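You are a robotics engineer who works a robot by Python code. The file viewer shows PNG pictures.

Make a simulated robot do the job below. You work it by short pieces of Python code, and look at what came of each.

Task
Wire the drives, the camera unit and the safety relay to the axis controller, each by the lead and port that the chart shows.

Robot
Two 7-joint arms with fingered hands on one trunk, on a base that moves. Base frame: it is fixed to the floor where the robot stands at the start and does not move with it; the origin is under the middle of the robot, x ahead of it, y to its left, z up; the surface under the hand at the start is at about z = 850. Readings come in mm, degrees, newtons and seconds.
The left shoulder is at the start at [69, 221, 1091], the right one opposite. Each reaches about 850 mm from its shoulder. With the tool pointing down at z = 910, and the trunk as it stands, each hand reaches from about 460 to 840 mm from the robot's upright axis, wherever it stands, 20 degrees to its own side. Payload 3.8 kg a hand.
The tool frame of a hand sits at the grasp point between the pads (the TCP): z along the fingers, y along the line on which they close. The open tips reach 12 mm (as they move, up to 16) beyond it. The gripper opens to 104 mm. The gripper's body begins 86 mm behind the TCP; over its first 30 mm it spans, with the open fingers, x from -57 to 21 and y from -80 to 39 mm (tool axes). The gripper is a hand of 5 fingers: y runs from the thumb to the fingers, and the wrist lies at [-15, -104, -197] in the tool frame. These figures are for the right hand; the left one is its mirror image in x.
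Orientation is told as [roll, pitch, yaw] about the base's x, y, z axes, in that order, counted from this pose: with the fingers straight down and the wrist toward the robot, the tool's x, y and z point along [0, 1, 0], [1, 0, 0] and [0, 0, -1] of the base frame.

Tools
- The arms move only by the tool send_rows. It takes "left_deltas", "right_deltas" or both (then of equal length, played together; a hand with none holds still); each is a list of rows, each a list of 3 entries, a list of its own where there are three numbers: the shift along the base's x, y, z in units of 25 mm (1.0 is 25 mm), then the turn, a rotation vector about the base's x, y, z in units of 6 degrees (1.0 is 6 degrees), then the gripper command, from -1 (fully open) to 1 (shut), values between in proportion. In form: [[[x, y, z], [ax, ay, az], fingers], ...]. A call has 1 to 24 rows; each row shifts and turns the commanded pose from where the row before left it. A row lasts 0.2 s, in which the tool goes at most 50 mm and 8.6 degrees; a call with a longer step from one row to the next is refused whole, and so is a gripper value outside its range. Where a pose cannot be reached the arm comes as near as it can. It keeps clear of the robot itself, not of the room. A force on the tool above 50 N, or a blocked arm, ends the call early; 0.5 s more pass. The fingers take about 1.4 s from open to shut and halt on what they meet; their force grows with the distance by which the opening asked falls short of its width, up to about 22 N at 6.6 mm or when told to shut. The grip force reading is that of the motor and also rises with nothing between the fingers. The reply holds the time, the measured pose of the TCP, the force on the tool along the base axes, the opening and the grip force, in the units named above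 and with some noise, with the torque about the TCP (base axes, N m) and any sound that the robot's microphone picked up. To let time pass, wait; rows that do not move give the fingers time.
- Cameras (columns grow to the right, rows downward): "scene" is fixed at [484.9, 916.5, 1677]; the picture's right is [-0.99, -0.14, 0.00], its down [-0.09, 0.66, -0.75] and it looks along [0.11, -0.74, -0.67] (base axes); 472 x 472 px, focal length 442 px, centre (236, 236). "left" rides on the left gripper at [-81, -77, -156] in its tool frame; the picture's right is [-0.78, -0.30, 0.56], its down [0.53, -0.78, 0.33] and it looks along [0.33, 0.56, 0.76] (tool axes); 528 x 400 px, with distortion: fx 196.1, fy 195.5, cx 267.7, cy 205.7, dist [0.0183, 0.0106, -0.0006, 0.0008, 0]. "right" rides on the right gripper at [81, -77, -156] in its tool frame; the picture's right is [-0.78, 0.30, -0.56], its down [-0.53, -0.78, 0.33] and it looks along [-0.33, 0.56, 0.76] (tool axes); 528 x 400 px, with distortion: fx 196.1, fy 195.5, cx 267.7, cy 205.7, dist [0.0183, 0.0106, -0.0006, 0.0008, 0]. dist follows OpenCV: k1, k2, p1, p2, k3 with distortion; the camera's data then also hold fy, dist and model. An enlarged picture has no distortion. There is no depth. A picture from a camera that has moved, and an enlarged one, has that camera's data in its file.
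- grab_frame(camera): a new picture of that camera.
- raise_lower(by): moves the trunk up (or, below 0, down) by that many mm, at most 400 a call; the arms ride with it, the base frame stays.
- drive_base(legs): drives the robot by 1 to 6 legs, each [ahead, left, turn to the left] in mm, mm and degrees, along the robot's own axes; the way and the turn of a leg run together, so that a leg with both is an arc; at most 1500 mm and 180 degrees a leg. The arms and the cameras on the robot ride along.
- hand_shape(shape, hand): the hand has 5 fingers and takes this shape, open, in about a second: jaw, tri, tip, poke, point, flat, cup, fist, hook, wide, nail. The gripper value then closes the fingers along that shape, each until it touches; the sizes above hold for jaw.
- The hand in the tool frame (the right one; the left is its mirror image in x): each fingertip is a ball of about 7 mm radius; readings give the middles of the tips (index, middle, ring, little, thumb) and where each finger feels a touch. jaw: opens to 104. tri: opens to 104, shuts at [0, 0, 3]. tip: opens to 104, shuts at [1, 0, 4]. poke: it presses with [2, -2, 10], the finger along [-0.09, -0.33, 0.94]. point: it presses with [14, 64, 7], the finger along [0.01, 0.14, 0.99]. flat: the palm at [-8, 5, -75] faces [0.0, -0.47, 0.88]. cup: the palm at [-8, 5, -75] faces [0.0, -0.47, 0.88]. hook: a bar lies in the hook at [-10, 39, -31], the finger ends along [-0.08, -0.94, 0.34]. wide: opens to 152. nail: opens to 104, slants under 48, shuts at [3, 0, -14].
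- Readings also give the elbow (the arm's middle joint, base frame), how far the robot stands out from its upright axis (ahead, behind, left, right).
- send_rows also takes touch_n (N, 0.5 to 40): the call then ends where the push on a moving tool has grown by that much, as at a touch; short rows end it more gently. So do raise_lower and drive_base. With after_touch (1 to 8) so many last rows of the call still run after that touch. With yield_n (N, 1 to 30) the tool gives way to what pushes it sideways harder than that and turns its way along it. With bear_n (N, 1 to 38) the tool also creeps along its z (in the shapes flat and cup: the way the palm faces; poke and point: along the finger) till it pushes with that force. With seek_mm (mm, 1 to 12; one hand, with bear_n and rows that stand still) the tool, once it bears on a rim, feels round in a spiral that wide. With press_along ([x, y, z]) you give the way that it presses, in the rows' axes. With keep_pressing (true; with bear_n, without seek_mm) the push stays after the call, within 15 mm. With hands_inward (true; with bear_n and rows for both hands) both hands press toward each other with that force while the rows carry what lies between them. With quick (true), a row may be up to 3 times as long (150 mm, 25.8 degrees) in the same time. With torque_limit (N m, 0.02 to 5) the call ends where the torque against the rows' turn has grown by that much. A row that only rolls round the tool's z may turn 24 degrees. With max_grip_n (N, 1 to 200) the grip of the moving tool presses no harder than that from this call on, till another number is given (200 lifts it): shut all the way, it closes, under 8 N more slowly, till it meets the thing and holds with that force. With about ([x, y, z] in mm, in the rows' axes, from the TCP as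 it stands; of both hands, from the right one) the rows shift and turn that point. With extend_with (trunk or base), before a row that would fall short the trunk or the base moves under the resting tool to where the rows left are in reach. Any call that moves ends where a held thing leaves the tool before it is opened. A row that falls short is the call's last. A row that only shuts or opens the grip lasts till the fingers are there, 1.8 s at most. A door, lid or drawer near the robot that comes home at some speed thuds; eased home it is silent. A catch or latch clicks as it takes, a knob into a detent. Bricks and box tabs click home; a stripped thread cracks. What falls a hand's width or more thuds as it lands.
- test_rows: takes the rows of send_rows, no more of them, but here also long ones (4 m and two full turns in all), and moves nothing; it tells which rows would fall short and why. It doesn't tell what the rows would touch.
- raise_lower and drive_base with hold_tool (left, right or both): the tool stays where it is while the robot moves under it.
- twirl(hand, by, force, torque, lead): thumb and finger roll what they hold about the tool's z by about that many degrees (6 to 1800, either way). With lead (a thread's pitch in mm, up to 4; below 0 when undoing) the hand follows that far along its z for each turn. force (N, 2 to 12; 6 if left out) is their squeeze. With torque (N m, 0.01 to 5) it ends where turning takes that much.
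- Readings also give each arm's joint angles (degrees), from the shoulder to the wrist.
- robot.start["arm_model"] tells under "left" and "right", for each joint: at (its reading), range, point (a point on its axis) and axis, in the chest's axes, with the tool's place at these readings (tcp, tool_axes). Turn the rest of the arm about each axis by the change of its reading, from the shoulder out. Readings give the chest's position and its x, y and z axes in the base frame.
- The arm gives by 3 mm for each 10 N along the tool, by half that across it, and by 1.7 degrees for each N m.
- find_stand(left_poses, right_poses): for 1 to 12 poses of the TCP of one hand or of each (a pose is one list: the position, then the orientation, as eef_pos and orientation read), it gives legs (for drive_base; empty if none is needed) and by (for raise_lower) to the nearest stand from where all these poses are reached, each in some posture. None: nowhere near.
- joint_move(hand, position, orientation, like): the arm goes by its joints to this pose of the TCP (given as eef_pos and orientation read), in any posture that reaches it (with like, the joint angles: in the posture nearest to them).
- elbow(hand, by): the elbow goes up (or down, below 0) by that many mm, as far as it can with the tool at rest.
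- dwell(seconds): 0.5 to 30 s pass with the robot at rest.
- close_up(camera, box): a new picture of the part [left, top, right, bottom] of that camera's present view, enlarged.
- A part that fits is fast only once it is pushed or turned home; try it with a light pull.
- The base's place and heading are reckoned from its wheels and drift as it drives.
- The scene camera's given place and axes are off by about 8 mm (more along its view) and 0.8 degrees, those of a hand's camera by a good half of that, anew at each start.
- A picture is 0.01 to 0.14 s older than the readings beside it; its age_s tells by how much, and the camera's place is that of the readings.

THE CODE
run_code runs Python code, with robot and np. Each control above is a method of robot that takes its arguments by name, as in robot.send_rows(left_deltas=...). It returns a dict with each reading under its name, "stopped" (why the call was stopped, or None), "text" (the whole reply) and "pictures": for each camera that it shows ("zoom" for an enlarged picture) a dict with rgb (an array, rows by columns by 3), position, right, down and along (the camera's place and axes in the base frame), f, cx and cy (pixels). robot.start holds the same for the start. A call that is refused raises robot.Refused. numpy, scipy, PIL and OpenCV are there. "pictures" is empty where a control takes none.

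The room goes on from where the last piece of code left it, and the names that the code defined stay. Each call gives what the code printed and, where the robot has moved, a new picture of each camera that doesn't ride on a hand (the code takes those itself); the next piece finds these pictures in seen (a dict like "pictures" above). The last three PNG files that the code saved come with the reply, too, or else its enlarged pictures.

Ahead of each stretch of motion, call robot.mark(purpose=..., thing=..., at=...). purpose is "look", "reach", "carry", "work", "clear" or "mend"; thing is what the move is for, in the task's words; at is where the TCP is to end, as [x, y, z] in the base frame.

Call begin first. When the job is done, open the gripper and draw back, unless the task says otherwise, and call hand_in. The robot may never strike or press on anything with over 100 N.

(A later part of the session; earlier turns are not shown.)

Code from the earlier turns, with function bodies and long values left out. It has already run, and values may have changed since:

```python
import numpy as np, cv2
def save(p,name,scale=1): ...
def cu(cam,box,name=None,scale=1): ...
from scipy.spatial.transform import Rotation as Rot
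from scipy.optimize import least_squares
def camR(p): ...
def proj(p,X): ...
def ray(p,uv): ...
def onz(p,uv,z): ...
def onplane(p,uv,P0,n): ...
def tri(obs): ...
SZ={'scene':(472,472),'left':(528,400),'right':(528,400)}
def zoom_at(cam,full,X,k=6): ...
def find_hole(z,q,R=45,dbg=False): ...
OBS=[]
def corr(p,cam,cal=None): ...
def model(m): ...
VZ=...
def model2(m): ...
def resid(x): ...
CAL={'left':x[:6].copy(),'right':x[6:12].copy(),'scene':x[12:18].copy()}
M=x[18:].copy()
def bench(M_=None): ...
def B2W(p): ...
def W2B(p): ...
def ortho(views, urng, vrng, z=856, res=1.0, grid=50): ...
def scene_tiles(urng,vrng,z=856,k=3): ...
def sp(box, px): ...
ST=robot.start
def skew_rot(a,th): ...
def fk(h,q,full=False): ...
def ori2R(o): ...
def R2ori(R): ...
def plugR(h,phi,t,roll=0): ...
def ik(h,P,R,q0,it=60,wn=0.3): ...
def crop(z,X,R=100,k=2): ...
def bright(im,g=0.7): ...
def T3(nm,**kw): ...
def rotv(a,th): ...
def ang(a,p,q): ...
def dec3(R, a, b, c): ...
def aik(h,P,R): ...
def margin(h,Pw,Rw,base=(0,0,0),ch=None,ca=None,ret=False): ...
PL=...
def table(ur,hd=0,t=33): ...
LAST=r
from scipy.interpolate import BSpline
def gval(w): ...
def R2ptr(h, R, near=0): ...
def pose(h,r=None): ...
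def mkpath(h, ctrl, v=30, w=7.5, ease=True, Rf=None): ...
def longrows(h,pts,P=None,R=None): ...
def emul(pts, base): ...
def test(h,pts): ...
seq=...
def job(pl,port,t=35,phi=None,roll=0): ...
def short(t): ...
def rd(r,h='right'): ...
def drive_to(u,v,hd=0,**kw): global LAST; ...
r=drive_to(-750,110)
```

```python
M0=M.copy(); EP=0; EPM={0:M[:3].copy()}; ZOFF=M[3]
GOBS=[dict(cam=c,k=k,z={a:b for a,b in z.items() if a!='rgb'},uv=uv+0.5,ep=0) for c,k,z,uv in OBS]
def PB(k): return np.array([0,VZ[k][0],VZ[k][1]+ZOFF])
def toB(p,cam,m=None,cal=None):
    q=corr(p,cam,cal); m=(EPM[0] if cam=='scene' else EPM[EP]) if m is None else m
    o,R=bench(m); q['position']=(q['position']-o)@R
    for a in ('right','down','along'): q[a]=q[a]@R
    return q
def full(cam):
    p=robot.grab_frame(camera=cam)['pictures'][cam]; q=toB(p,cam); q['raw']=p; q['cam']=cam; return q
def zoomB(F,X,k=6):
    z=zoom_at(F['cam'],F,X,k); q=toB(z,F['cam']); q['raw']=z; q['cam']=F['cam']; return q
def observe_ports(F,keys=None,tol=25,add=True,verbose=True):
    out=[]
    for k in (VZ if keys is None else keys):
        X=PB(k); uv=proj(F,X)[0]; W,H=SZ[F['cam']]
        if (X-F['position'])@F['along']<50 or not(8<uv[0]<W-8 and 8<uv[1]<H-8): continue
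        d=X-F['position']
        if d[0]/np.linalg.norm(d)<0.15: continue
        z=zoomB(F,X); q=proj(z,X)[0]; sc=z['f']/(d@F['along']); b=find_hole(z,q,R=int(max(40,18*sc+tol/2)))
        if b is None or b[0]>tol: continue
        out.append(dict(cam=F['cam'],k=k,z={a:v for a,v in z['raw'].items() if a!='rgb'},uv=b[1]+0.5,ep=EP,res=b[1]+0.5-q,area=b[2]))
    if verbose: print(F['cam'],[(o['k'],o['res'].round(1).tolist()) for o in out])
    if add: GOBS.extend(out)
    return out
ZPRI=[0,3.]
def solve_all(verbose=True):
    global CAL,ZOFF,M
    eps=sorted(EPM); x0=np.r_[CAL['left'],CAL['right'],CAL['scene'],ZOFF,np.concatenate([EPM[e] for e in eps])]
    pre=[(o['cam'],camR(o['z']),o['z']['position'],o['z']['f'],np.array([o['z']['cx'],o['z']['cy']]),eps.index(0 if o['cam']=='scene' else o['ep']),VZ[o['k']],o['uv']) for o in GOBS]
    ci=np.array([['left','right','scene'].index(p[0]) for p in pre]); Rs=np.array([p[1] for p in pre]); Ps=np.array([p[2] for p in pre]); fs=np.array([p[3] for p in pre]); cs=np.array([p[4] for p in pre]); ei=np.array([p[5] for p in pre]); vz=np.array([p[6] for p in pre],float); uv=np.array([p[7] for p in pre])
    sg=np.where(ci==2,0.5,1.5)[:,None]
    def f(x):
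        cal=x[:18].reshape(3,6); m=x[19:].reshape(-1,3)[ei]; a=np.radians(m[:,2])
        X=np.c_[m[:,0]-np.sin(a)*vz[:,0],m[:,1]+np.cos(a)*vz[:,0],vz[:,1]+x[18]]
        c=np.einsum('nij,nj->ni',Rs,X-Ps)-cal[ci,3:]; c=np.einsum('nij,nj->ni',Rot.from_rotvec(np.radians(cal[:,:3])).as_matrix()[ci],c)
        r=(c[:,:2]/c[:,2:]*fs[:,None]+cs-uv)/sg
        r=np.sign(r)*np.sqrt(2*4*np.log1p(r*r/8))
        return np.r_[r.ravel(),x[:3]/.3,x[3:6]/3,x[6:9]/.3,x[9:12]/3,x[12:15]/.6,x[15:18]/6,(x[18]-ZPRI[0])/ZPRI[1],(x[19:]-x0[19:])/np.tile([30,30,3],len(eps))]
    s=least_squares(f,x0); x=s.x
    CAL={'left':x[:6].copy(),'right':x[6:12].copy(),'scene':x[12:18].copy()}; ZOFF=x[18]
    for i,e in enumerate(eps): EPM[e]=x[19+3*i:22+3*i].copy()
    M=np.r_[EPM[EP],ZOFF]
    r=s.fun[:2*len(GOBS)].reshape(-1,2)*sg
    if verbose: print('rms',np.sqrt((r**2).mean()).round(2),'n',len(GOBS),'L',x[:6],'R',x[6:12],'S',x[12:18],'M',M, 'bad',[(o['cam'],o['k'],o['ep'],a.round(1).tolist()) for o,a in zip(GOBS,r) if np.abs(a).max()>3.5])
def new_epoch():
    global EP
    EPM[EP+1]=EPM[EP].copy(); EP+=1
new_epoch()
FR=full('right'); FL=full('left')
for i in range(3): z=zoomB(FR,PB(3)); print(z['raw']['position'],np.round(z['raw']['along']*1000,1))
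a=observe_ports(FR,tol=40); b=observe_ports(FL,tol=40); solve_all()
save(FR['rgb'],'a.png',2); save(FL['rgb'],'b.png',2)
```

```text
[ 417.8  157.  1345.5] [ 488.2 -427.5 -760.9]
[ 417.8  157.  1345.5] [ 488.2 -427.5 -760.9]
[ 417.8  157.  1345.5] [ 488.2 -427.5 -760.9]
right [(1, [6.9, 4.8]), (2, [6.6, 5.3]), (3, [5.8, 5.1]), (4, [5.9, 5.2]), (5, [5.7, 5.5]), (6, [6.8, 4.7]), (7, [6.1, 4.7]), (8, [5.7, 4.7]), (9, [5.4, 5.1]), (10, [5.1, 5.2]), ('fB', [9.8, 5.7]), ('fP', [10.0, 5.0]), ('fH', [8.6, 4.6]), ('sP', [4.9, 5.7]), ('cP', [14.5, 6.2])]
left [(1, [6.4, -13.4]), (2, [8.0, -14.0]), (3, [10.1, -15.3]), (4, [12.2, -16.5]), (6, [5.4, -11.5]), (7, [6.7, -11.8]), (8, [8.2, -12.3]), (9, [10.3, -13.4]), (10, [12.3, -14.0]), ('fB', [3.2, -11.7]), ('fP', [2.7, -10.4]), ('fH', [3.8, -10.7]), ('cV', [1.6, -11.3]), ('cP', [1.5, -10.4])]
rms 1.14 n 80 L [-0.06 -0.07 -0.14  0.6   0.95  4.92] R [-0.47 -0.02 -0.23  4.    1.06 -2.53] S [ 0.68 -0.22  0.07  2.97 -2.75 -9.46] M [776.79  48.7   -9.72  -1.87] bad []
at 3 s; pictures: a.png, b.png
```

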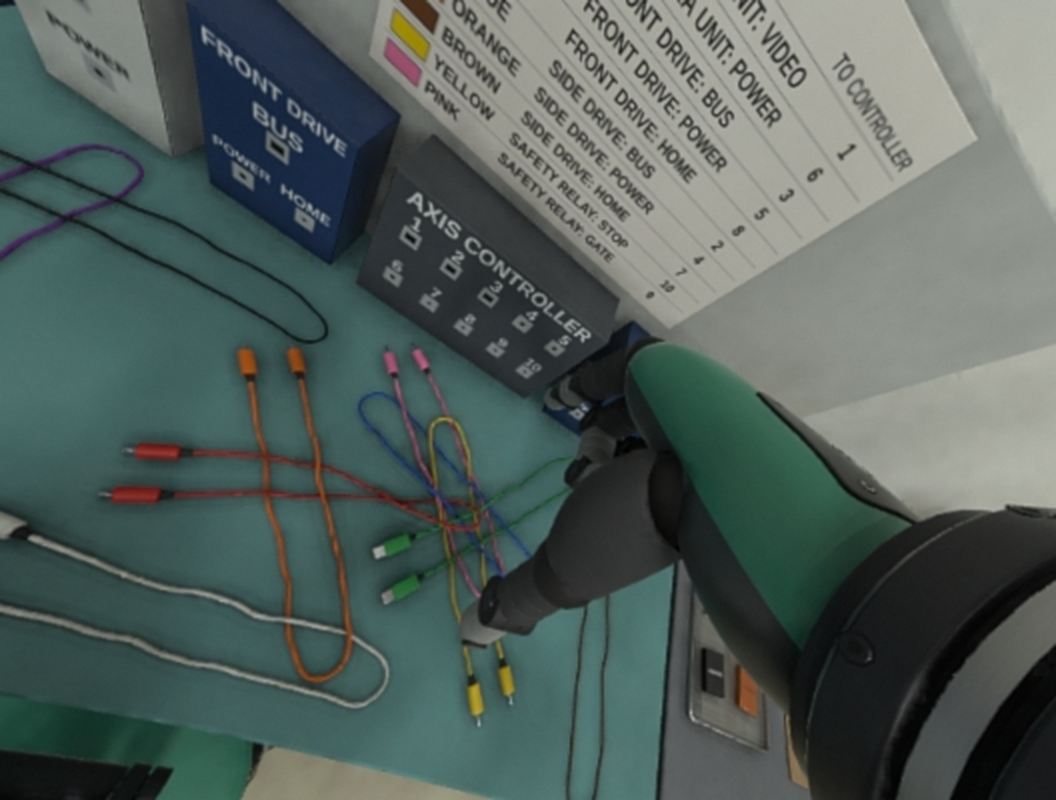

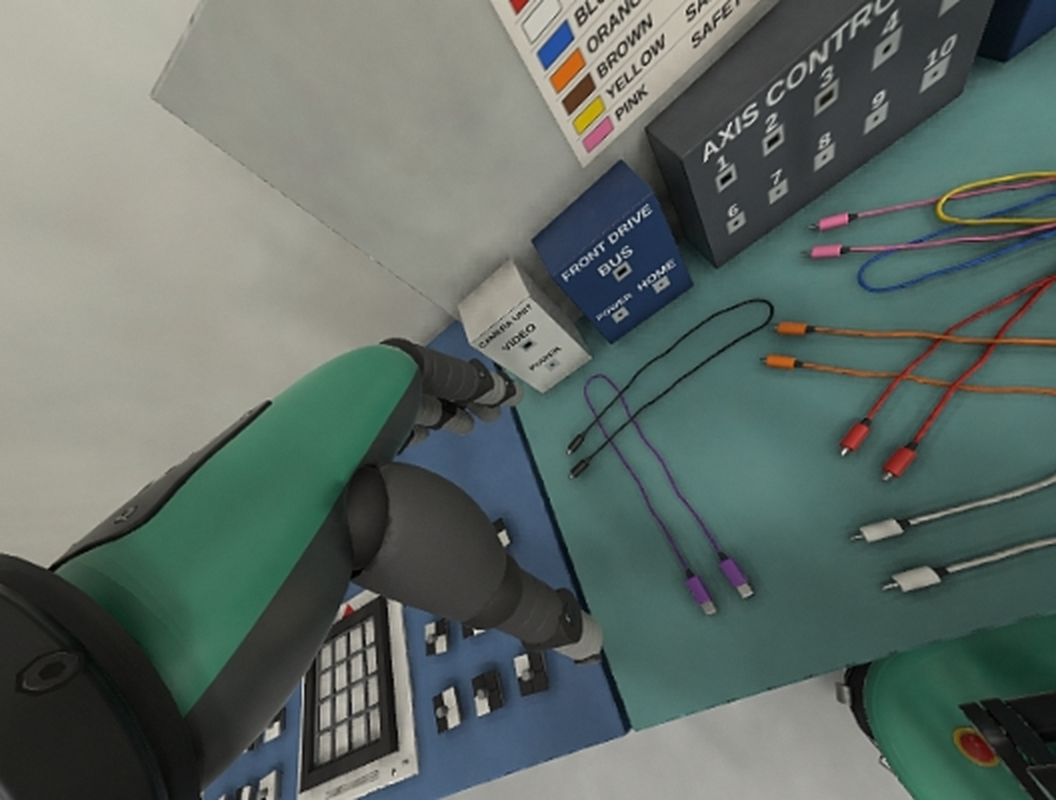

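```python
from scipy.spatial import ConvexHull
DIM={'jack':dict(rb=7,Lb=28,rp=1.75,Lp=14),'barrel':dict(rb=7,Lb=28,rp=2.75,Lp=10),'usb':dict(wb=9,hb=6,Lb=28,wp=6.5,hp=3.2,Lp=12)}
KIND=dict(brown='jack',pink='jack',yellow='jack',white='jack',black='barrel',red='barrel',orange='barrel',green='usb',blue='usb',purple='usb')
def pR(p):  # p = u,v,z (front of body), yaw, pitch up, roll
    return Rot.from_euler('ZYX',[p[3],-p[4],p[5]],degrees=True).as_matrix()
def parts(kind,D=None):
    D=DIM[kind] if D is None else D; th=np.radians(np.arange(0,360,7.5))
    ring=lambda x,r: np.c_[np.full(len(th),x),r*np.cos(th),r*np.sin(th)]
    def rect(x,w,h,c): return np.array([[x,sy*(w-c+c*np.cos(a)),sz*(h-c+c*np.sin(a))] for sy in(1,-1) for sz in(1,-1) for a in (0,.785,1.571)])
    if kind=='usb':
        body=np.vstack([rect(0,D['wb']-.6,D['hb']-.6,.5),rect(-.6,D['wb'],D['hb'],1),rect(-D['Lb']+.6,D['wb'],D['hb'],1),rect(-D['Lb'],D['wb']-.6,D['hb']-.6,.5)])
        pin=np.vstack([rect(0,D['wp'],D['hp'],.3),rect(D['Lp']-1,D['wp'],D['hp'],.3),rect(D['Lp'],D['wp']-.7,D['hp']-.7,.3)])
    else:
        body=np.vstack([ring(0,D['rb']-.5),ring(-.5,D['rb']),ring(-D['Lb']+.5,D['rb']),ring(-D['Lb'],D['rb']-.5)])
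        pin=np.vstack([ring(0,D['rp']),ring(D['Lp']-1.5,D['rp']),ring(D['Lp'],D['rp']-0.9)])
    rel=np.vstack([ring(-D['Lb'],4.2),ring(-D['Lb']-9,2.7)])
    return body,pin,rel
def contour(cam,p,kind,D=None,step=3,xr=(-99,99),occl=()):
    R=pR(p); PP=parts(kind,D); UV=[proj(cam,q@R.T+p[:3]) for q in PP]; HH=[ConvexHull(u) for u in UV]
    front=((cam['position']-p[:3])@R[:,0]); out=[]
    for i in (0,1):
        hv=HH[i].vertices; acc=0
        for a,b in zip(hv,np.roll(hv,-1)):
            e=UV[i][b]-UV[i][a]; L=np.linalg.norm(e); n=np.array([e[1],-e[0]])/(L+1e-9)
            while acc<L:
                s=acc/L; acc+=step; uv=UV[i][a]+s*e; X=PP[i][a]+s*(PP[i][b]-PP[i][a])
                if not xr[0]<=X[0]<=xr[1]: continue
                ins=lambda j,m=2: (HH[j].equations@np.r_[uv,1]).max()<m
                if i==0 and (ins(2) or (ins(1) and front>0)): continue
                if i==1 and (X[0]<0.8 or (ins(0) and front<0)): continue
                out.append((i,a,b,s,n[0],n[1],uv[0],uv[1]))
            acc-=L
    out=np.array(out).reshape(-1,8)
    for (A,Bp,rad) in occl:
        ab=proj(cam,[A,Bp]); rp=rad*cam['f']/((A-cam['position'])@cam['along']); e=ab[1]-ab[0]
        s=np.clip((out[:,6:8]-ab[0])@e/(e@e+1e-9),0,1); out=out[np.linalg.norm(out[:,6:8]-ab[0]-s[:,None]*e,axis=1)>rp]
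    return out
def cpts(C,p,kind,D=None):
    PP=parts(kind,D); X=np.zeros((len(C),3))
    for i in (0,1):
        m=C[:,0]==i; a=PP[i][C[m,1].astype(int)]; b=PP[i][C[m,2].astype(int)]; X[m]=a+C[m,3:4]*(b-a)
    return X@pR(p).T+p[:3]
def prep(cam):
    if 'lab' not in cam: cam['lab']=cv2.GaussianBlur(cv2.cvtColor(cam['rgb'],cv2.COLOR_RGB2LAB).astype(np.float32),(0,0),0.8)*np.array([0.6,1,1],np.float32)
    return cam['lab']
def edges(cam,C,W):
    lab=prep(cam); t=np.arange(-W-1.5,W+1.51,0.5); n=C[:,4:6]; tg=np.c_[-n[:,1],n[:,0]]; pr=0
    for o in (-1,0,1):
        xy=(C[:,None,6:8]+t[None,:,None]*n[:,None]+o*tg[:,None]-0.5).astype(np.float32); pr=pr+cv2.remap(lab,xy[...,0],xy[...,1],cv2.INTER_LINEAR)/3
    g=np.linalg.norm(pr[:,4:]-pr[:,:-4],axis=2); t=t[2:-2]; gw=g*np.exp(-0.5*(t/(W*0.9))**2); i=np.clip(gw.argmax(1),1,len(t)-2); k=np.arange(len(C))
    a,b,c=g[k,i-1],g[k,i],g[k,i+1]; d=np.clip(0.5*(a-c)/(a-2*b+c-1e-9),-1,1)
    H,Wd=lab.shape[:2]; ok=(C[:,6]>W)&(C[:,6]<Wd-W)&(C[:,7]>W)&(C[:,7]<H-W)
    return t[i]+d*0.5,np.clip((b-2)/8,0,1)*ok
def fit_plug(cams,p0,kind,sig,Ws=(2.5,1.8,1.2,0.8,0.6,0.5),dims=(),xr=None,occl=(),prior=None,verbose=True):
    p=np.array(p0,float); pp=p.copy() if prior is None else np.array(prior,float); D=dict(DIM[kind]); sig=np.array(sig,float)
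    for Wmm in Ws:
        dat=[]
        for j,cam in enumerate(cams):
            sc=cam['f']/((p[:3]-cam['position'])@cam['along']); C=contour(cam,p,kind,D,step=max(2,0.6*sc),xr=(-99,99) if xr is None else xr[j],occl=occl)
            if len(C)==0: continue
            d,w=edges(cam,C,max(2.0,Wmm*sc)); dat.append((cam,C,C[:,6:8]+d[:,None]*C[:,4:6],w,max(0.6,0.12*sc,0.25*Wmm*sc)))
        def f(x):
            D2=dict(D); D2.update(zip(dims,x[6:])); r=[]
            for cam,C,E,w,s in dat:
                e=((proj(cam,cpts(C,x[:6],kind,D2))-E)*C[:,4:6]).sum(1)/s; r.append(np.sqrt(w)*np.sign(e)*np.sqrt(np.log1p(e*e))*0.7)
            return np.r_[np.concatenate(r),(x[:6]-pp)/sig]
        s=least_squares(f,np.r_[p,[D[k] for k in dims]],max_nfev=12); p=s.x[:6]; D.update(zip(dims,s.x[6:]))
    try: sd=np.sqrt(np.diag(np.linalg.inv(s.jac.T@s.jac)))
    except: sd=None
    inl=[(len(C),round(float(np.mean((np.abs(((proj(cam,cpts(C,p,kind,D))-E)*C[:,4:6]).sum(1))<1.5*s_)*(w>0.3))),2)) for cam,C,E,w,s_ in dat]
    if verbose: print('fit',p,'sd',sd,'inl',inl,{k:round(D[k],2) for k in dims})
    return p,D
def overlay(cams,p,kind,name='fit.png',D=None,mm=36,size=520,occl=(),extra=(),centre=None):
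    row=[]
    for cam in cams:
        X=p[:3]-pR(p)[:,0]*8 if centre is None else centre; sc=cam['f']/((X-cam['position'])@cam['along']); Rr=int(mm*sc); c=crop(cam,X,R=Rr,k=size/2/Rr); im=bright(c['rgb']).copy()
        for q in contour(c,p,kind,D,step=7,occl=occl): cv2.circle(im,(int(q[6]),int(q[7])),1,(0,255,255),-1)
        for E in extra: cv2.drawMarker(im,tuple(int(a) for a in proj(c,E)[0]),(255,0,255),cv2.MARKER_CROSS,9,1)
        row.append(cv2.resize(im,(size,size)))
    out=np.hstack(row)
    if name: save(out,name)
    return out
FS=full('scene'); FR=full('right'); FL=full('left'); ZT=853.
def pl0(k):
    u,v,ph=PL[k]; a=np.radians(ph); return np.array([u+14*np.cos(a),v+14*np.sin(a),860,ph,0,0])
outs=[]
for k,kind,F,dims in [('redB','barrel',[FR,FL],('rb','Lb','rp','Lp')),('pinkB','jack',[FR,FL],('rb','Lb','rp','Lp')),('purpleB','usb',[FS,FL],('wb','hb','Lb','wp','hp','Lp'))]:
    p=pl0(k); cams=[zoomB(f,p[:3]) for f in F]
    p,D=fit_plug(cams,p,kind,[5,5,3,10,3,1],Ws=(4,3,2,1.5)); p,D=fit_plug(cams,p,kind,[5,5,3,10,3,1],dims=dims,Ws=(1.5,1,0.8,0.6)); outs.append(overlay(cams,p,kind,k+'.png',D))
```

```text
fit [-336.69  169.48  853.92  114.97    3.21    0.25] sd [0.1  0.14 0.53 0.25 1.74 0.99] inl [(205, 0.65), (147, 0.84)] {}
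fit [-336.6   169.52  852.95  114.63    0.1     0.3 ] sd [0.06 0.09 0.31 0.15 1.22 1.   0.02 0.15 0.06 0.19] inl [(196, 0.6), (140, 0.91)] {'rb': np.float64(6.94), 'Lb': np.float64(27.86), 'rp': np.float64(2.65), 'Lp': np.float64(8.36)}
fit [-72.45  61.77 862.65  41.4   -3.51  -0.12] sd [0.2  0.18 0.37 0.71 1.17 1.  ] inl [(105, 0.68), (138, 0.77)] {}
fit [-72.87  62.17 863.61  41.68  -3.24  -0.11] sd [0.15 0.18 0.3  0.65 0.99 1.   0.03 0.29 0.08 0.55] inl [(103, 0.64), (138, 0.89)] {'rb': np.float64(6.74), 'Lb': np.float64(28.94), 'rp': np.float64(0.63), 'Lp': np.float64(13.88)}
fit [-378.37  349.56  858.99  183.42    3.05   -2.31] sd [0.12 0.08 0.19 0.3  0.71 0.96] inl [(162, 0.72), (159, 0.41)] {}
fit [-378.98  350.23  860.93  182.95    0.46   -1.95] sd [0.14 0.03 0.09 0.14 0.35 0.87 0.09 0.2  0.16 0.11 0.26 0.16] inl [(153, 0.92), (149, 0.88)] {'wb': np.float64(7.86), 'hb': np.float64(6.23), 'Lb': np.float64(27.6), 'wp': np.float64(5.23), 'hp': np.float64(5.22), 'Lp': np.float64(11.27)}
at 3 s; pictures: redB.png, pinkB.png, purpleB.png
```

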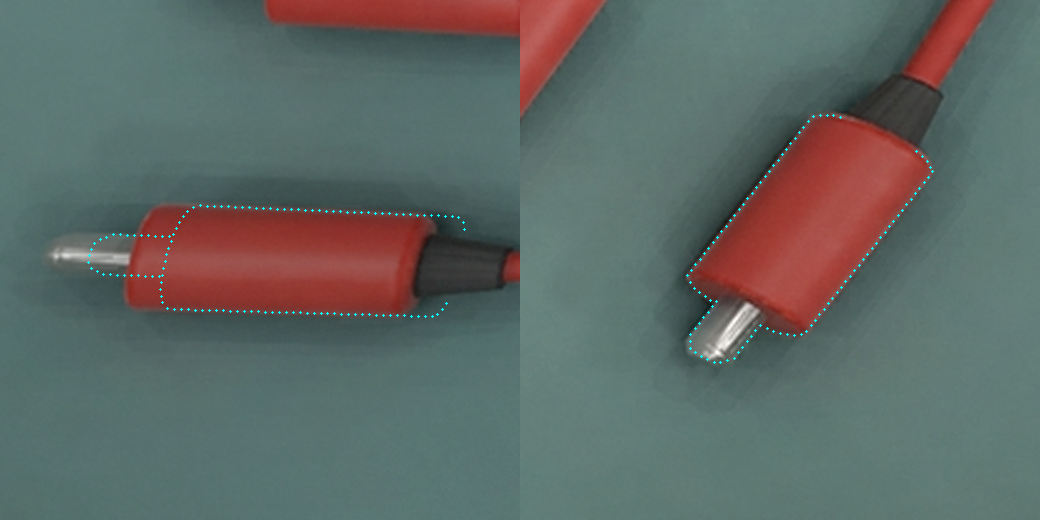

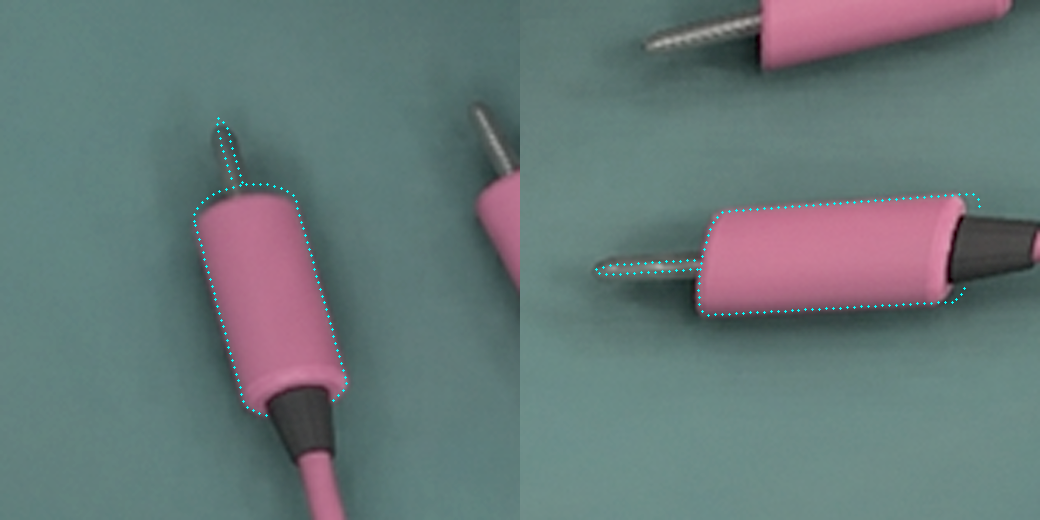

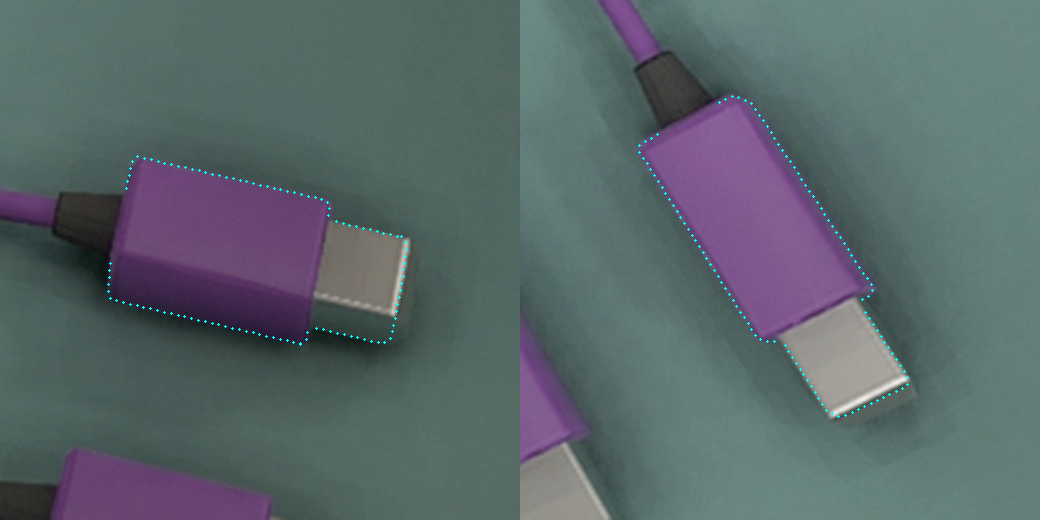

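```python
def grads(cam):
    if 'gx' not in cam:
        lab=cv2.GaussianBlur(prep(cam),(0,0),1.0); cam['gx']=cv2.Sobel(lab,cv2.CV_32F,1,0)/8; cam['gy']=cv2.Sobel(lab,cv2.CV_32F,0,1)/8
    return cam['gx'],cam['gy']
def coarse(cam,C,Rpx,angs):
    gx,gy=grads(cam); H,W=gx.shape[:2]; c=C[:,6:8].mean(0); best=(-1,)
    nb=16; th=np.arange(nb)*np.pi/nb; pad=Rpx+200
    if 'og' not in cam or cam['ogp']!=pad:
        G=[]
        for a in th:
            n=np.linalg.norm(gx*np.cos(a)+gy*np.sin(a),axis=2); t=np.linalg.norm(-gx*np.sin(a)+gy*np.cos(a),axis=2)
            G.append(np.pad(np.tanh(np.clip(n-t,0,None)/4),pad))
        cam['og']=G; cam['ogp']=pad
    G=cam['og']; yy,xx=np.mgrid[-Rpx:Rpx+1,-Rpx:Rpx+1]; pen=1-0.12*(xx**2+yy**2)/Rpx**2
    for a in angs:
        R2=np.array([[np.cos(a),-np.sin(a)],[np.sin(a),np.cos(a)]]); q=((C[:,6:8]-c)@R2.T+c-0.5).round().astype(int)+pad; n=C[:,4:6]@R2.T
        b=np.round(np.arctan2(n[:,1],n[:,0])/np.pi*nb).astype(int)%nb; S=np.zeros((2*Rpx+1,)*2)
        for (x,y),k in zip(q,b):
            t=G[k][y-Rpx:y+Rpx+1,x-Rpx:x+Rpx+1]
            if t.shape==S.shape: S+=t
        S=S*pen; i=np.unravel_index(S.argmax(),S.shape)
        if S[i]>best[0]: best=(S[i],(C[:,6:8]-c)@R2.T+c+[i[1]-Rpx,i[0]-Rpx],a)
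    return best[1],best[0]/len(C)
def fit_plug(cams,p0,kind,sig,Ws=(1.0,0.7,0.5,0.4),dims=(),xr=None,occl=(),prior=None,verbose=True,search=6,arange=12,camsig=0.5):
    p=np.array(p0,float); pp=p.copy() if prior is None else np.array(prior,float); D=dict(DIM[kind]); sig=np.array(sig,float); nc=len(cams); off=np.zeros((nc,2)); scs=[]
    SC=[cam['f']/((p[:3]-cam['position'])@cam['along']) for cam in cams]; cs=np.broadcast_to(camsig,(nc,))
    def shifted(j):
        c=dict(cams[j]); c['cx']=c['cx']+off[j,0]*SC[j]; c['cy']=c['cy']+off[j,1]*SC[j]; return c
    for c in cams: prep(c); grads(c)
    stages=([('c',search,arange),('c',2.5,4)] if search else [])+[('e',w,0) for w in Ws]
    for st,Wmm,ar in stages:
        dat=[]
        for j,cam in enumerate(cams):
            sc=SC[j]; C=contour(shifted(j),p,kind,D,step=max(2,0.6*sc),xr=(-99,99) if xr is None else xr[j],occl=occl)
            if len(C)<5: continue
            if st=='c':
                E,q=coarse(cam,C,int(Wmm*sc),np.radians(np.arange(-ar,ar+.1,2))); dat.append((j,C,E,np.ones(len(C)),sc)); scs.append(round(q,2))
            else:
                d,w=edges(cam,C,max(2.0,Wmm*sc)); dat.append((j,C,C[:,6:8]+d[:,None]*C[:,4:6],w,max(0.6,0.12*sc,0.25*Wmm*sc)))
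        dm=dims if st=='e' else ()
        def f(x):
            D2=dict(D); D2.update(zip(dm,x[6+2*nc:])); r=[]; o=x[6:6+2*nc].reshape(-1,2)
            for j,C,E,w,s in dat:
                e=((proj(cams[j],cpts(C,x[:6],kind,D2))+o[j]*SC[j]-E)*C[:,4:6]).sum(1)/s
                r.append(e if st=='c' else np.sqrt(w)*np.sign(e)*np.sqrt(np.log1p(e*e))*0.7)
            return np.r_[np.concatenate(r),(x[:6]-pp)/sig,(o/cs[:,None]).ravel()]
        s=least_squares(f,np.r_[p,off.ravel(),[D[k] for k in dm]],max_nfev=15); p=s.x[:6]; off=s.x[6:6+2*nc].reshape(-1,2); D.update(zip(dm,s.x[6+2*nc:]))
    sd=np.sqrt(np.diag(np.linalg.pinv(s.jac.T@s.jac)))[:6]
    inl=[(len(C),round(float(np.mean((np.abs(((proj(shifted(j),cpts(C,p,kind,D))-E)*C[:,4:6]).sum(1))<1.5*s_)*(w>0.3))),2)) for j,C,E,w,s_ in dat]
    if verbose: print('fit',p,'sd',sd,'off',off.ravel(),'inl',inl,{k:round(float(D[k]),2) for k in dims})
    global SHIFTED; SHIFTED=[shifted(j) for j in range(nc)]
    return p,D
for k,kind,F,dims in [('redB','barrel',[FR,FL],('rb','Lb','rp','Lp')),('whiteA','jack',[FS,FL],('rb','Lb','rp','Lp')),('purpleB','usb',[FS,FL],('wb','hb','Lb','wp','hp','Lp'))]:
    p=pl0(k); cams=[zoomB(f,p[:3]) for f in F]
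    p,D=fit_plug(cams,p,kind,[5,5,3,10,1,1],dims=dims,camsig=1); overlay(SHIFTED,p,kind,k+'.png',D)
for k,kind,F,dims in [('greenB','usb',[FR],('wb','hb','Lb','wp','hp','Lp')),('pinkB','jack',[FR,FL],('rb','Lb','rp','Lp')),('orangeB','barrel',[FS,FR,FL],('rb','Lb','rp','Lp'))]:
    p=pl0(k); cams=[zoomB(f,p[:3]) for f in F]
    p,D=fit_plug(cams,p,kind,[5,5,3,10,1,1],dims=dims,camsig=1)
```

```text
fit [-338.14  170.86  859.79  114.71   -0.22    0.04] sd [0.56 0.53 1.97 0.13 0.69 1.  ] off [-0.3   0.37 -0.56 -0.52] inl [(204, 0.82), (146, 0.86)] {'rb': 6.84, 'Lb': 27.43, 'rp': 2.65, 'Lp': 10.45}
fit [-377.83  224.36  859.79   83.54    0.66   -0.3 ] sd [0.61 0.94 1.84 0.12 0.66 0.99] off [ 0.13 -0.18 -0.24 -0.06] inl [(121, 0.94), (173, 0.99)] {'rb': 6.93, 'Lb': 27.63, 'rp': 1.35, 'Lp': 13.71}
fit [-378.61  350.07  859.58  183.33   -0.11   -0.12] sd [0.64 0.77 1.66 0.14 0.34 0.91] off [ 0.64 -0.38 -0.07  0.11] inl [(153, 0.93), (149, 0.98)] {'wb': 7.82, 'hb': 6.42, 'Lb': 27.7, 'wp': 5.51, 'hp': 4.88, 'Lp': 11.15}
fit [-329.47  -87.73  859.42  139.09   -0.09    0.  ] sd [0.91 1.27 2.96 0.29 0.98 0.96] off [-0.21 -0.15] inl [(151, 0.88)] {'wb': 9.81, 'hb': 0.11, 'Lb': 28.75, 'wp': 7.56, 'hp': -1.0, 'Lp': 11.26}
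fit [-71.13  61.17 860.38  43.07  -0.77  -0.  ] sd [1.37 0.73 1.97 0.41 0.65 1.  ] off [-0.69  0.4  -0.25 -0.54] inl [(104, 0.9), (135, 0.93)] {'rb': 6.79, 'Lb': 27.51, 'rp': 1.64, 'Lp': 13.77}
fit [-168.48  181.46  861.01   41.14   -0.02    0.11] sd [0.68 0.54 1.2  0.21 0.43 0.99] off [-0.16  0.02  0.07  0.67 -0.16 -0.72] inl [(105, 0.92), (123, 0.87), (120, 0.97)] {'rb': 6.79, 'Lb': 27.35, 'rp': 2.63, 'Lp': 8.74}
at 3 s; pictures: redB.png, whiteA.png, purpleB.png
```

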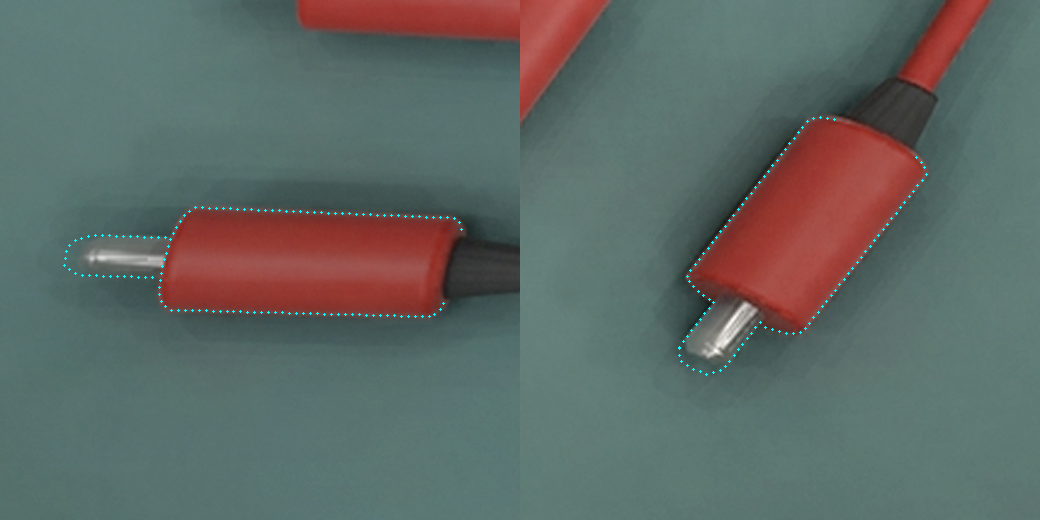

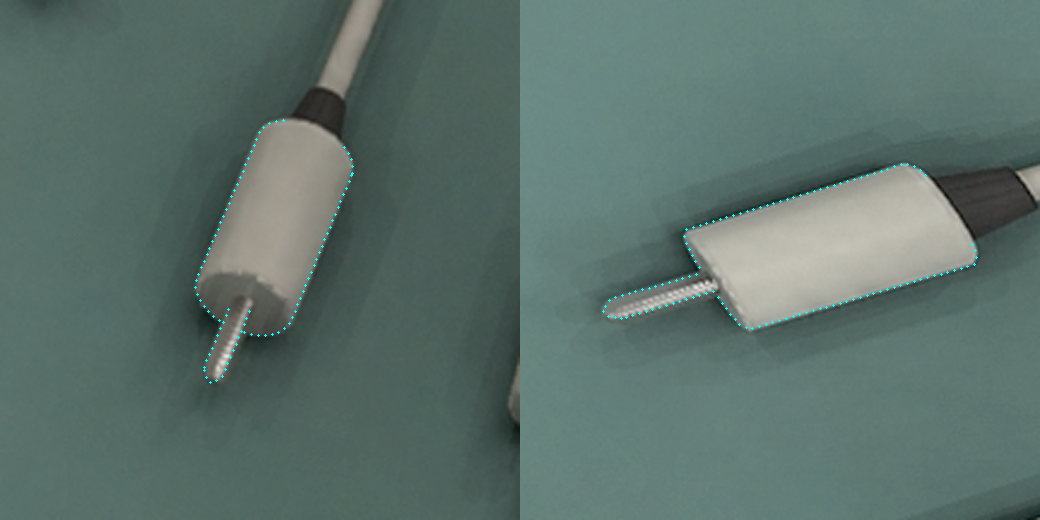

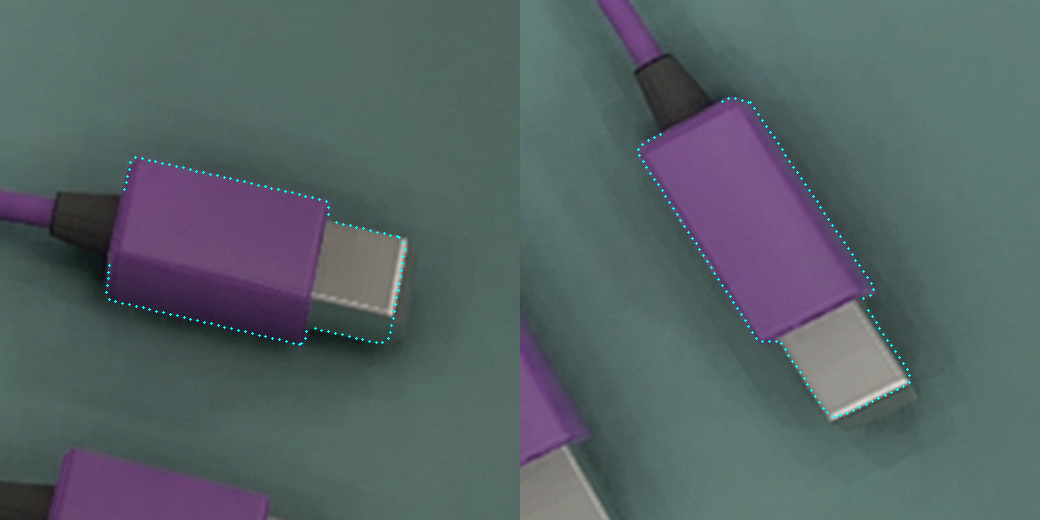

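```python
DIM={'jack':dict(rb=6.95,Lb=27.8,rp=1.7,Lp=13.9),'barrel':dict(rb=6.95,Lb=27.8,rp=2.7,Lp=8.9),'usb':dict(wb=7.95,hb=6.45,Lb=27.8,wp=5.8,hp=4.0,Lp=11.9)}
PHI={'right':90.,'left':-90.}; OPEN={'right':104.,'left':104.}; TILT=35.
def bpose(h,r=None):
    P,R=pose(h,r); o,Rb=bench(); return (P-o)@Rb,Rb.T@R
def cur(h):
    P,R=bpose(h); a=R2ptr(h,R,near=PHI[h]); return np.r_[P,a,OPEN[h]]
def toW(ctrl):
    C=np.array(ctrl,float); C[:,:3]=B2W(C[:,:3]); C[:,3]+=M[2]; return C
def go(h,ctrl,v=30,w=7.5,check=True,dry=False,ease=True,tail=0,**kw):
    global LAST
    rows,Q=mkpath(h,toW([cur(h)]+[list(c) for c in ctrl]),v,w,ease); rows+=[[[0,0,0],[0,0,0],rows[-1][2]]]*tail
    if check or dry:
        k=int(np.ceil(len(Q)/23)); Qs=list(Q[k::k])+[Q[-1]]; t=short(test(h,Qs[-24:]))
        if dry or 'every row is in reach' not in t: print('TEST',len(rows),t); return None
    n=int(np.ceil(len(rows)/24)); m=int(np.ceil(len(rows)/n))
    for i in range(n):
        LAST=robot.send_rows(**{h+'_deltas':rows[i*m:(i+1)*m]},**kw)
        j=min(len(Q)-1,(i+1)*m); PHI[h]=Q[j][3]-M[2]; OPEN[h]=Q[j][6]
        if LAST['stopped']: break
    rd(LAST,h); c=cur(h); print('   bench',c,'rows',len(rows),'err',c[:6]-np.array(ctrl[-1][:6]))
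    return LAST
def mark(purpose,thing,Xb): robot.mark(purpose=purpose,thing=thing,at=[float(a) for a in B2W(np.array(Xb[:3],float)).round()])
PINCH=np.array([0.8,0,3.5])
def grasp_pose(h,p,back=16,t=None,dz=0):
    t=TILT if t is None else t; R=plugR(h,p[3],t); a=np.radians(p[3]); X=p[:3]-back*np.array([np.cos(a),np.sin(a),0])+[0,0,dz]
    return np.r_[X-R@(PINCH*[1 if h=='right' else -1,1,1]),p[3],t,0]
def tips(h):
    P,R=bpose(h); return P+np.array(LAST[h+'_fingertips'])@R.T
FS=full('scene'); p=pl0('brownA'); p,_=fit_plug([zoomB(FS,p[:3])],p,'jack',[5,5,0.3,10,.5,1],camsig=0.1); overlay(SHIFTED,p,'jack'); PLUG=p
G=grasp_pose('right',PLUG); print(G,cur('right'))
mark('reach','brown lead plug',G)
r=go('right',[[-260,-250,1080,50,20,0,60],[G[0]-20,G[1],960,G[3],35,0,32],[G[0],G[1],G[2]+45,G[3],35,0,32]],v=38)
print(LAST['right_fingertips'])
```

```text
fit [-119.76 -339.69  859.95    7.39   -0.07    0.06] sd [0.22 0.48 0.3  0.92 0.48 1.  ] off [-0.    0.01] inl [(91, 0.64)] {}
[-138.27 -342.09  862.36    7.39   35.      0.  ] [-293.38  -37.45 1189.9    89.72    0.      0.1   104.  ]
t 7.2 stopped: None
   eef_pos [579.8, -265.2, 906.1] | orientation [35.2, 0.1, -92.5] | force [0.6, -0.2, 0.8] | moment [-0.01, 0.04, 0.01] | gripper_width 30.0 | grip_force 0.0 | joint angles [89.4, 74.1, -80.3, 103.9, 37.7, -77.4, 130.5] | elbow [140.0, -238.4, 1071.9]
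   > right joints allow a turn about the tool's z of: [80.0, -80.0]
   bench [-141.2  -342.64  906.1     7.22   35.2     0.1    32.  ] rows 15 err [-2.92 -0.55 -1.26 -0.17  0.2   0.1 ]
[[-0.4, 22.1, 3.6], [-9.1, -3.9, -46.9], [-25.4, -7.3, -55.7], [-36.6, -7.6, -62.3], [-0.4, -23.7, 2.7]]
at 7 s; pictures: scene, fit.png
```

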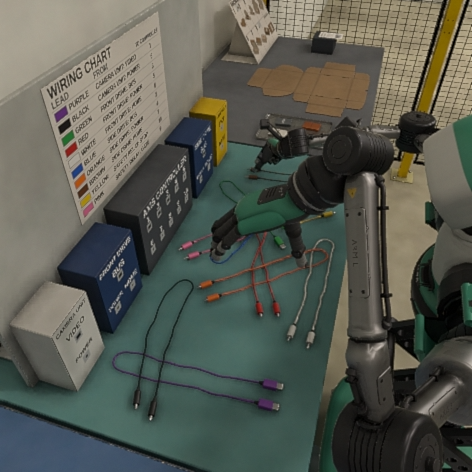

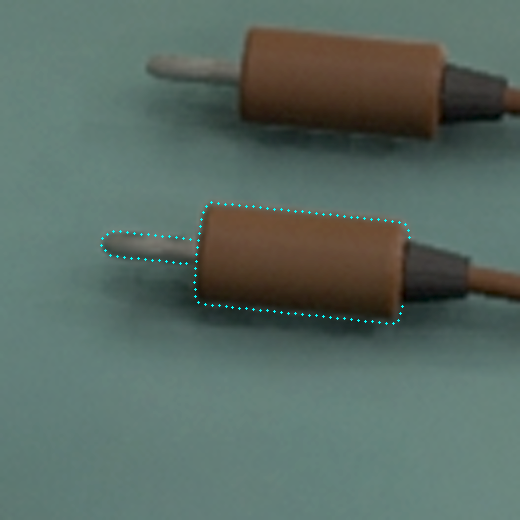

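```python
FR=full('right'); a=observe_ports(FR,tol=25); solve_all()
FR=full('right'); FS=full('scene')
cams=[zoomB(FR,PLUG[:3]-[10,0,0],k=5)]
p,_=fit_plug(cams,PLUG,'jack',[5,5,3,10,1,1],camsig=0.1); overlay(SHIFTED,p,'jack')
p2,_=fit_plug(cams+[zoomB(FS,PLUG[:3])],p,'jack',[5,5,3,10,1,1],camsig=0.3,search=3)
save(FR['rgb'],'a.png',2); print(tips('right')[[0,4]])
```

```text
right [('sP', [-10.1, 14.1]), ('sH', [-6.0, 10.6]), ('rS', [-3.4, 7.9]), ('rG', [-2.2, 7.0])]
rms 1.12 n 84 L [-0.03 -0.05 -0.11 -0.27  1.27  5.44] R [-0.54  0.01 -0.18  3.3   0.43 -2.31] S [  0.68  -0.18   0.11   3.28  -1.86 -10.34] M [777.54  50.07  -9.68  -1.96] bad []
fit [-119.32 -340.05  858.      7.97   -0.02    0.04] sd [0.25 0.3  0.88 0.26 0.61 1.  ] off [-0.  0.] inl [(168, 0.67)] {}
fit [-119.66 -339.82  859.31    7.81   -0.32    0.04] sd [0.25 0.36 0.46 0.21 0.42 1.  ] off [-0.06  0.18  0.05 -0.2 ] inl [(170, 0.67), (91, 0.71)] {}
[[-137.39 -365.74  902.89]
 [-143.64 -320.36  903.7 ]]
at 7 s; pictures: fit.png, a.png
```

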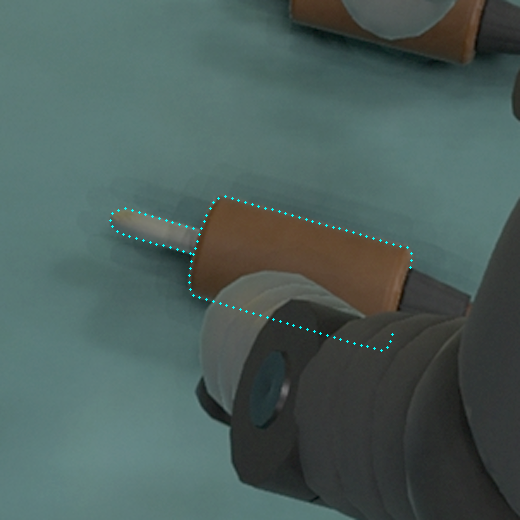

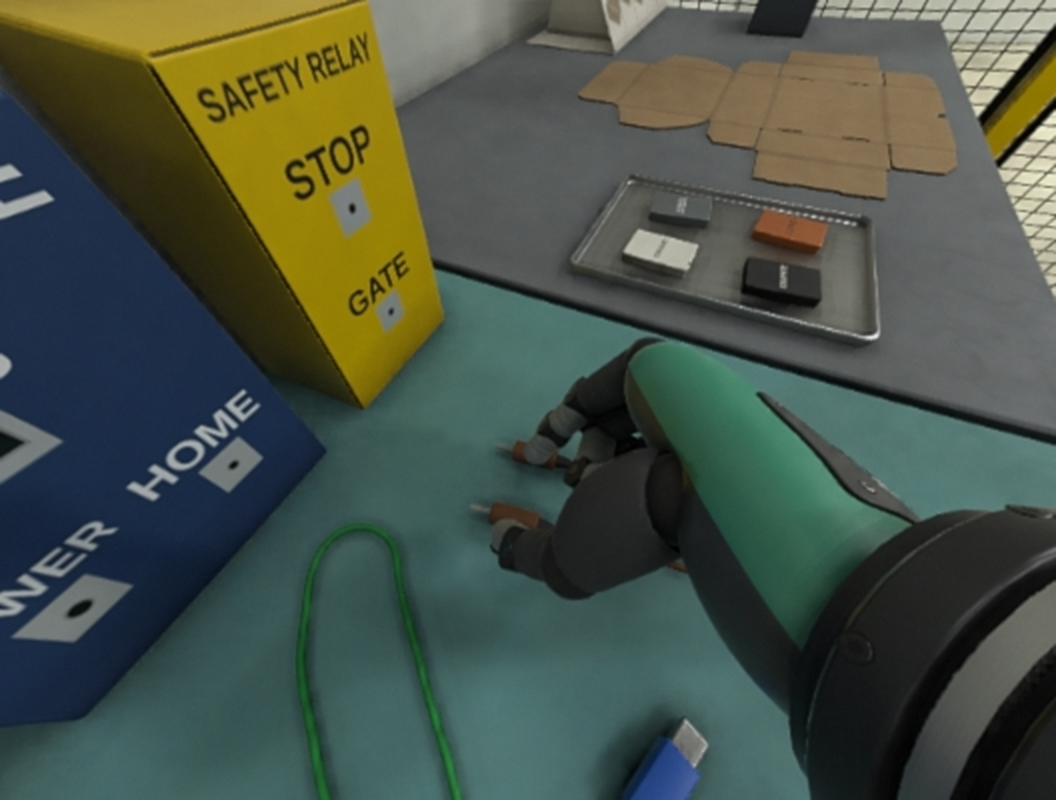

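```python
PINCH=np.array([0.0,0,3.3]); PLUG=p2.copy()
G=grasp_pose('right',PLUG); print(G)
r=go('right',[[G[0],G[1],G[2]+8,G[3],35,0,32]],v=18)
r=go('right',[[G[0],G[1],G[2]-7,G[3],35,0,32]],v=2,ease=False,touch_n=2.5)
print(tips('right')); print(r['text'])
```

```text
[-137.38 -342.26  862.01    7.81   35.      0.  ]
t 8.4 stopped: None
   eef_pos [587.4, -264.0, 871.6] | orientation [35.2, 0.1, -92.0] | force [0.0, -0.6, 0.6] | moment [-0.01, -0.01, -0.01] | gripper_width 30.0 | grip_force 0.0 | joint angles [85.6, 72.4, -81.5, 101.6, 34.7, -73.8, 133.3] | elbow [146.9, -237.2, 1058.1]
   > right joints allow a turn about the tool's z of: [80.0, -360.0]
   bench [-134.6  -341.57  871.6     7.68   35.2     0.1    32.  ] rows 4 err [ 2.78  0.68  1.59 -0.13  0.2   0.1 ]
t 10.4 stopped: stopped in row 7 (right hand): the force on the tool changed by as much as was asked; the commanded pose now lies on the row's line, as far along as the tool got
   eef_pos [585.8, -265.2, 862.1] | orientation [34.5, 0.1, -91.9] | force [0.7, -0.4, 1.5] | moment [0.03, 0.0, -0.03] | gripper_width 31.2 | grip_force 0.1 | joint angles [84.8, 72.3, -81.7, 101.5, 34.2, -73.6, 133.7] | elbow [148.7, -233.9, 1056.3]
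   > right_touch: [-, -, -, -, [-5.2, -25.5, 11.6]]
   > right joints allow a turn about the tool's z of: [80.0, -360.0]
   > stopped in row 7 (right hand): the force on the tool changed by as much as was asked; the commanded pose now lies on the row's line, as far along as the tool got
   bench [-135.98 -343.02  862.1     7.78   34.5     0.1    32.  ] rows 9 err [ 1.41 -0.77  7.09 -0.03 -0.5   0.1 ]
[[-131.29 -364.68  858.87]
 [-170.25 -343.83  895.6 ]
 [-188.96 -342.95  893.63]
 [-201.85 -344.41  892.73]
 [-136.62 -318.89  860.43]]
time: 10.4
left_eef_pos: [512.4, 456.2, 1228.9]
left_orientation: [0.1, 0.1, -10.0]
left_force: [-0.6, 1.1, 0.0]
left_moment: [-0.01, 0.02, 0.02]
left_gripper_width: 103.6
left_grip_force: 0.1
left_shape: jaw
left_fingertips: [[-5.8, 57.8, 3.0], [10.6, 59.0, 3.8], [28.1, 60.3, -0.2], [42.7, 57.3, -19.0], [0.0, -58.8, 2.3]]
left_joint angles: [126.7, 59.1, -54.8, 106.3, 90.7, -115.4, 45.5]
left_elbow: [348.4, 693.9, 1178.1]
right_eef_pos: [585.8, -265.2, 862.1]
right_orientation: [34.5, 0.1, -91.9]
right_force: [0.7, -0.4, 1.5]
right_moment: [0.03, 0.0, -0.03]
right_gripper_width: 31.2
right_grip_force: 0.1
right_shape: tip
right_fingertips: [[-0.4, 22.1, 3.6], [-9.1, -3.9, -46.9], [-25.4, -7.3, -55.7], [-36.6, -7.6, -62.3], [1.2, -24.0, 2.9]]
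right_touch: [-, -, -, -, [-5.2, -25.5, 11.6]]
right_joint angles: [84.8, 72.3, -81.7, 101.5, 34.2, -73.6, 133.7]
right_elbow: [148.7, -233.9, 1056.3]
right joints allow a turn about the tool's z of: [80.0, -360.0]
trunk travel left (down, up): [-174.0, 283.0]
robot x, y, heading: [53.3, 278.4, -10.2]
stands out: [635.0, 344.0, 536.0, 556.0]
chest position: [84.4, 273.2, 1098.3]
chest axes: [[0.963, -0.1716, -0.2077], [0.1754, 0.9845, -0.0001], [0.2045, -0.0363, 0.9782]]
stopped in row 7 (right hand): the force on the tool changed by as much as was asked; the commanded pose now lies on the row's line, as far along as the tool got
at 10 s; pictures: scene
```

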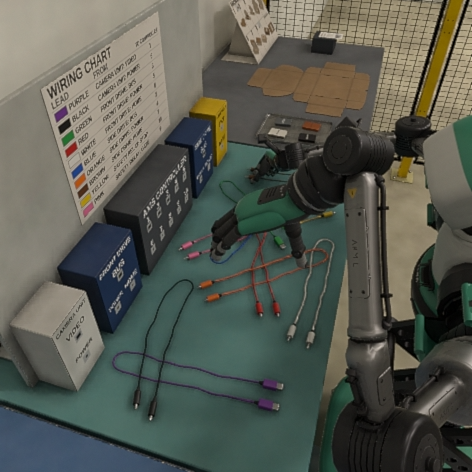

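```python
def rows_(h,rows,**kw):
    global LAST
    LAST=robot.send_rows(**{h+'_deltas':rows},**kw); rd(LAST,h); return LAST
r=rows_('right',[[[0,0,0.03],[0,0,0],gval(26)],[[0,0,0],[0,0,0],1]]); OPEN['right']=0
print(LAST['right_fingertips'],tips('right')[[0,4]])
FR=full('right'); cams=[zoomB(FR,PLUG[:3]-[10,0,0],k=6)]
p,_=fit_plug(cams,PLUG,'jack',[3,3,1,6,2,1],camsig=0.1,search=4); overlay(SHIFTED,p,'jack',size=800)
```

```text
t 11.5 stopped: None
   eef_pos [584.9, -263.0, 865.1] | orientation [34.7, 0.0, -92.1] | force [0.0, 0.1, 1.8] | moment [0.0, 0.0, 0.0] | gripper_width 16.8 | grip_force 5.6 | joint angles [84.9, 72.3, -81.6, 101.8, 34.3, -73.9, 133.7] | elbow [145.7, -236.6, 1059.4]
   > right_touch: [[0.6, 5.3, 3.9], -, -, -, [-0.2, -6.3, 4.3]]
   > right joints allow a turn about the tool's z of: [80.0, -360.0]
[[2.0, 9.8, 2.3], [-9.1, -4.0, -54.7], [-24.8, -6.6, -61.3], [-35.5, -7.1, -67.4], [1.5, -10.6, 1.8]] [[-133.01 -350.33  864.35]
 [-136.4  -330.2   864.47]]
fit [-120.29 -337.77  859.09    8.65    0.23    0.13] sd [0.19 0.21 0.51 0.31 0.65 1.  ] off [-0.  0.] inl [(170, 0.68)] {}
at 11 s; pictures: scene, fit.png
```

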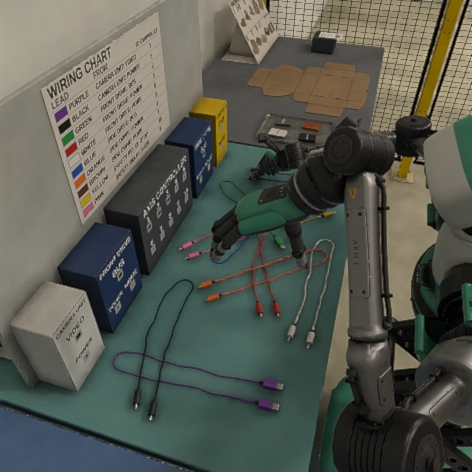

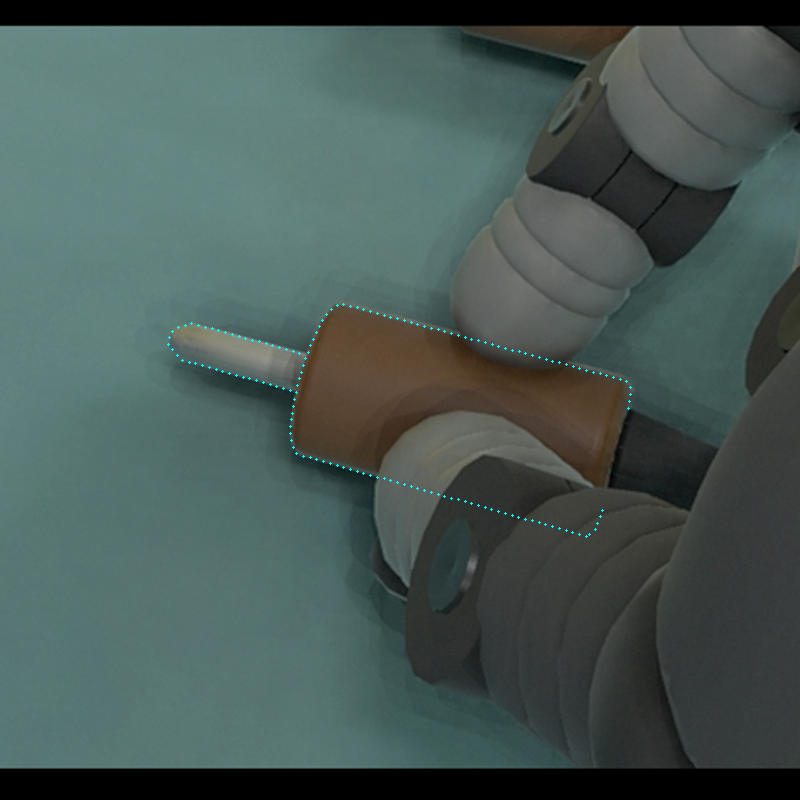

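```python
mark('mend','brown lead plug',G)
g=gval(24)
r=rows_('right',[[[0,0,0],[0,0,0],g],[[0,0,-0.12],[0,0,0],g]]+[[[0,0,0],[0,0,0],g]]*4,bear_n=4,press_along=[0,0,-1])
print(LAST['right_fingertips'],tips('right')[[0,4]])
```

```text
t 13.8 stopped: None
   eef_pos [584.9, -263.5, 862.6] | orientation [34.9, -0.1, -92.0] | force [0.5, 0.5, 5.5] | moment [0.05, -0.03, -0.03] | gripper_width 26.2 | grip_force 0.1 | joint angles [84.5, 72.2, -81.5, 101.6, 33.9, -73.5, 134.0] | elbow [146.4, -235.6, 1061.5]
   > right_mean force: [0.05, -0.24, 5.58]
   > right_touch: [[-5.0, 20.4, 11.2], -, -, -, [-4.6, -21.5, 11.4]]
   > right joints allow a turn about the tool's z of: [80.0, -360.0]
[[-0.1, 20.6, 4.2], [-8.2, -4.4, -48.5], [-23.5, -8.1, -56.3], [-37.1, -8.0, -62.9], [1.0, -20.2, 2.9]] [[-132.1  -361.61  859.13]
 [-137.39 -321.15  860.76]]
at 14 s; pictures: scene
```

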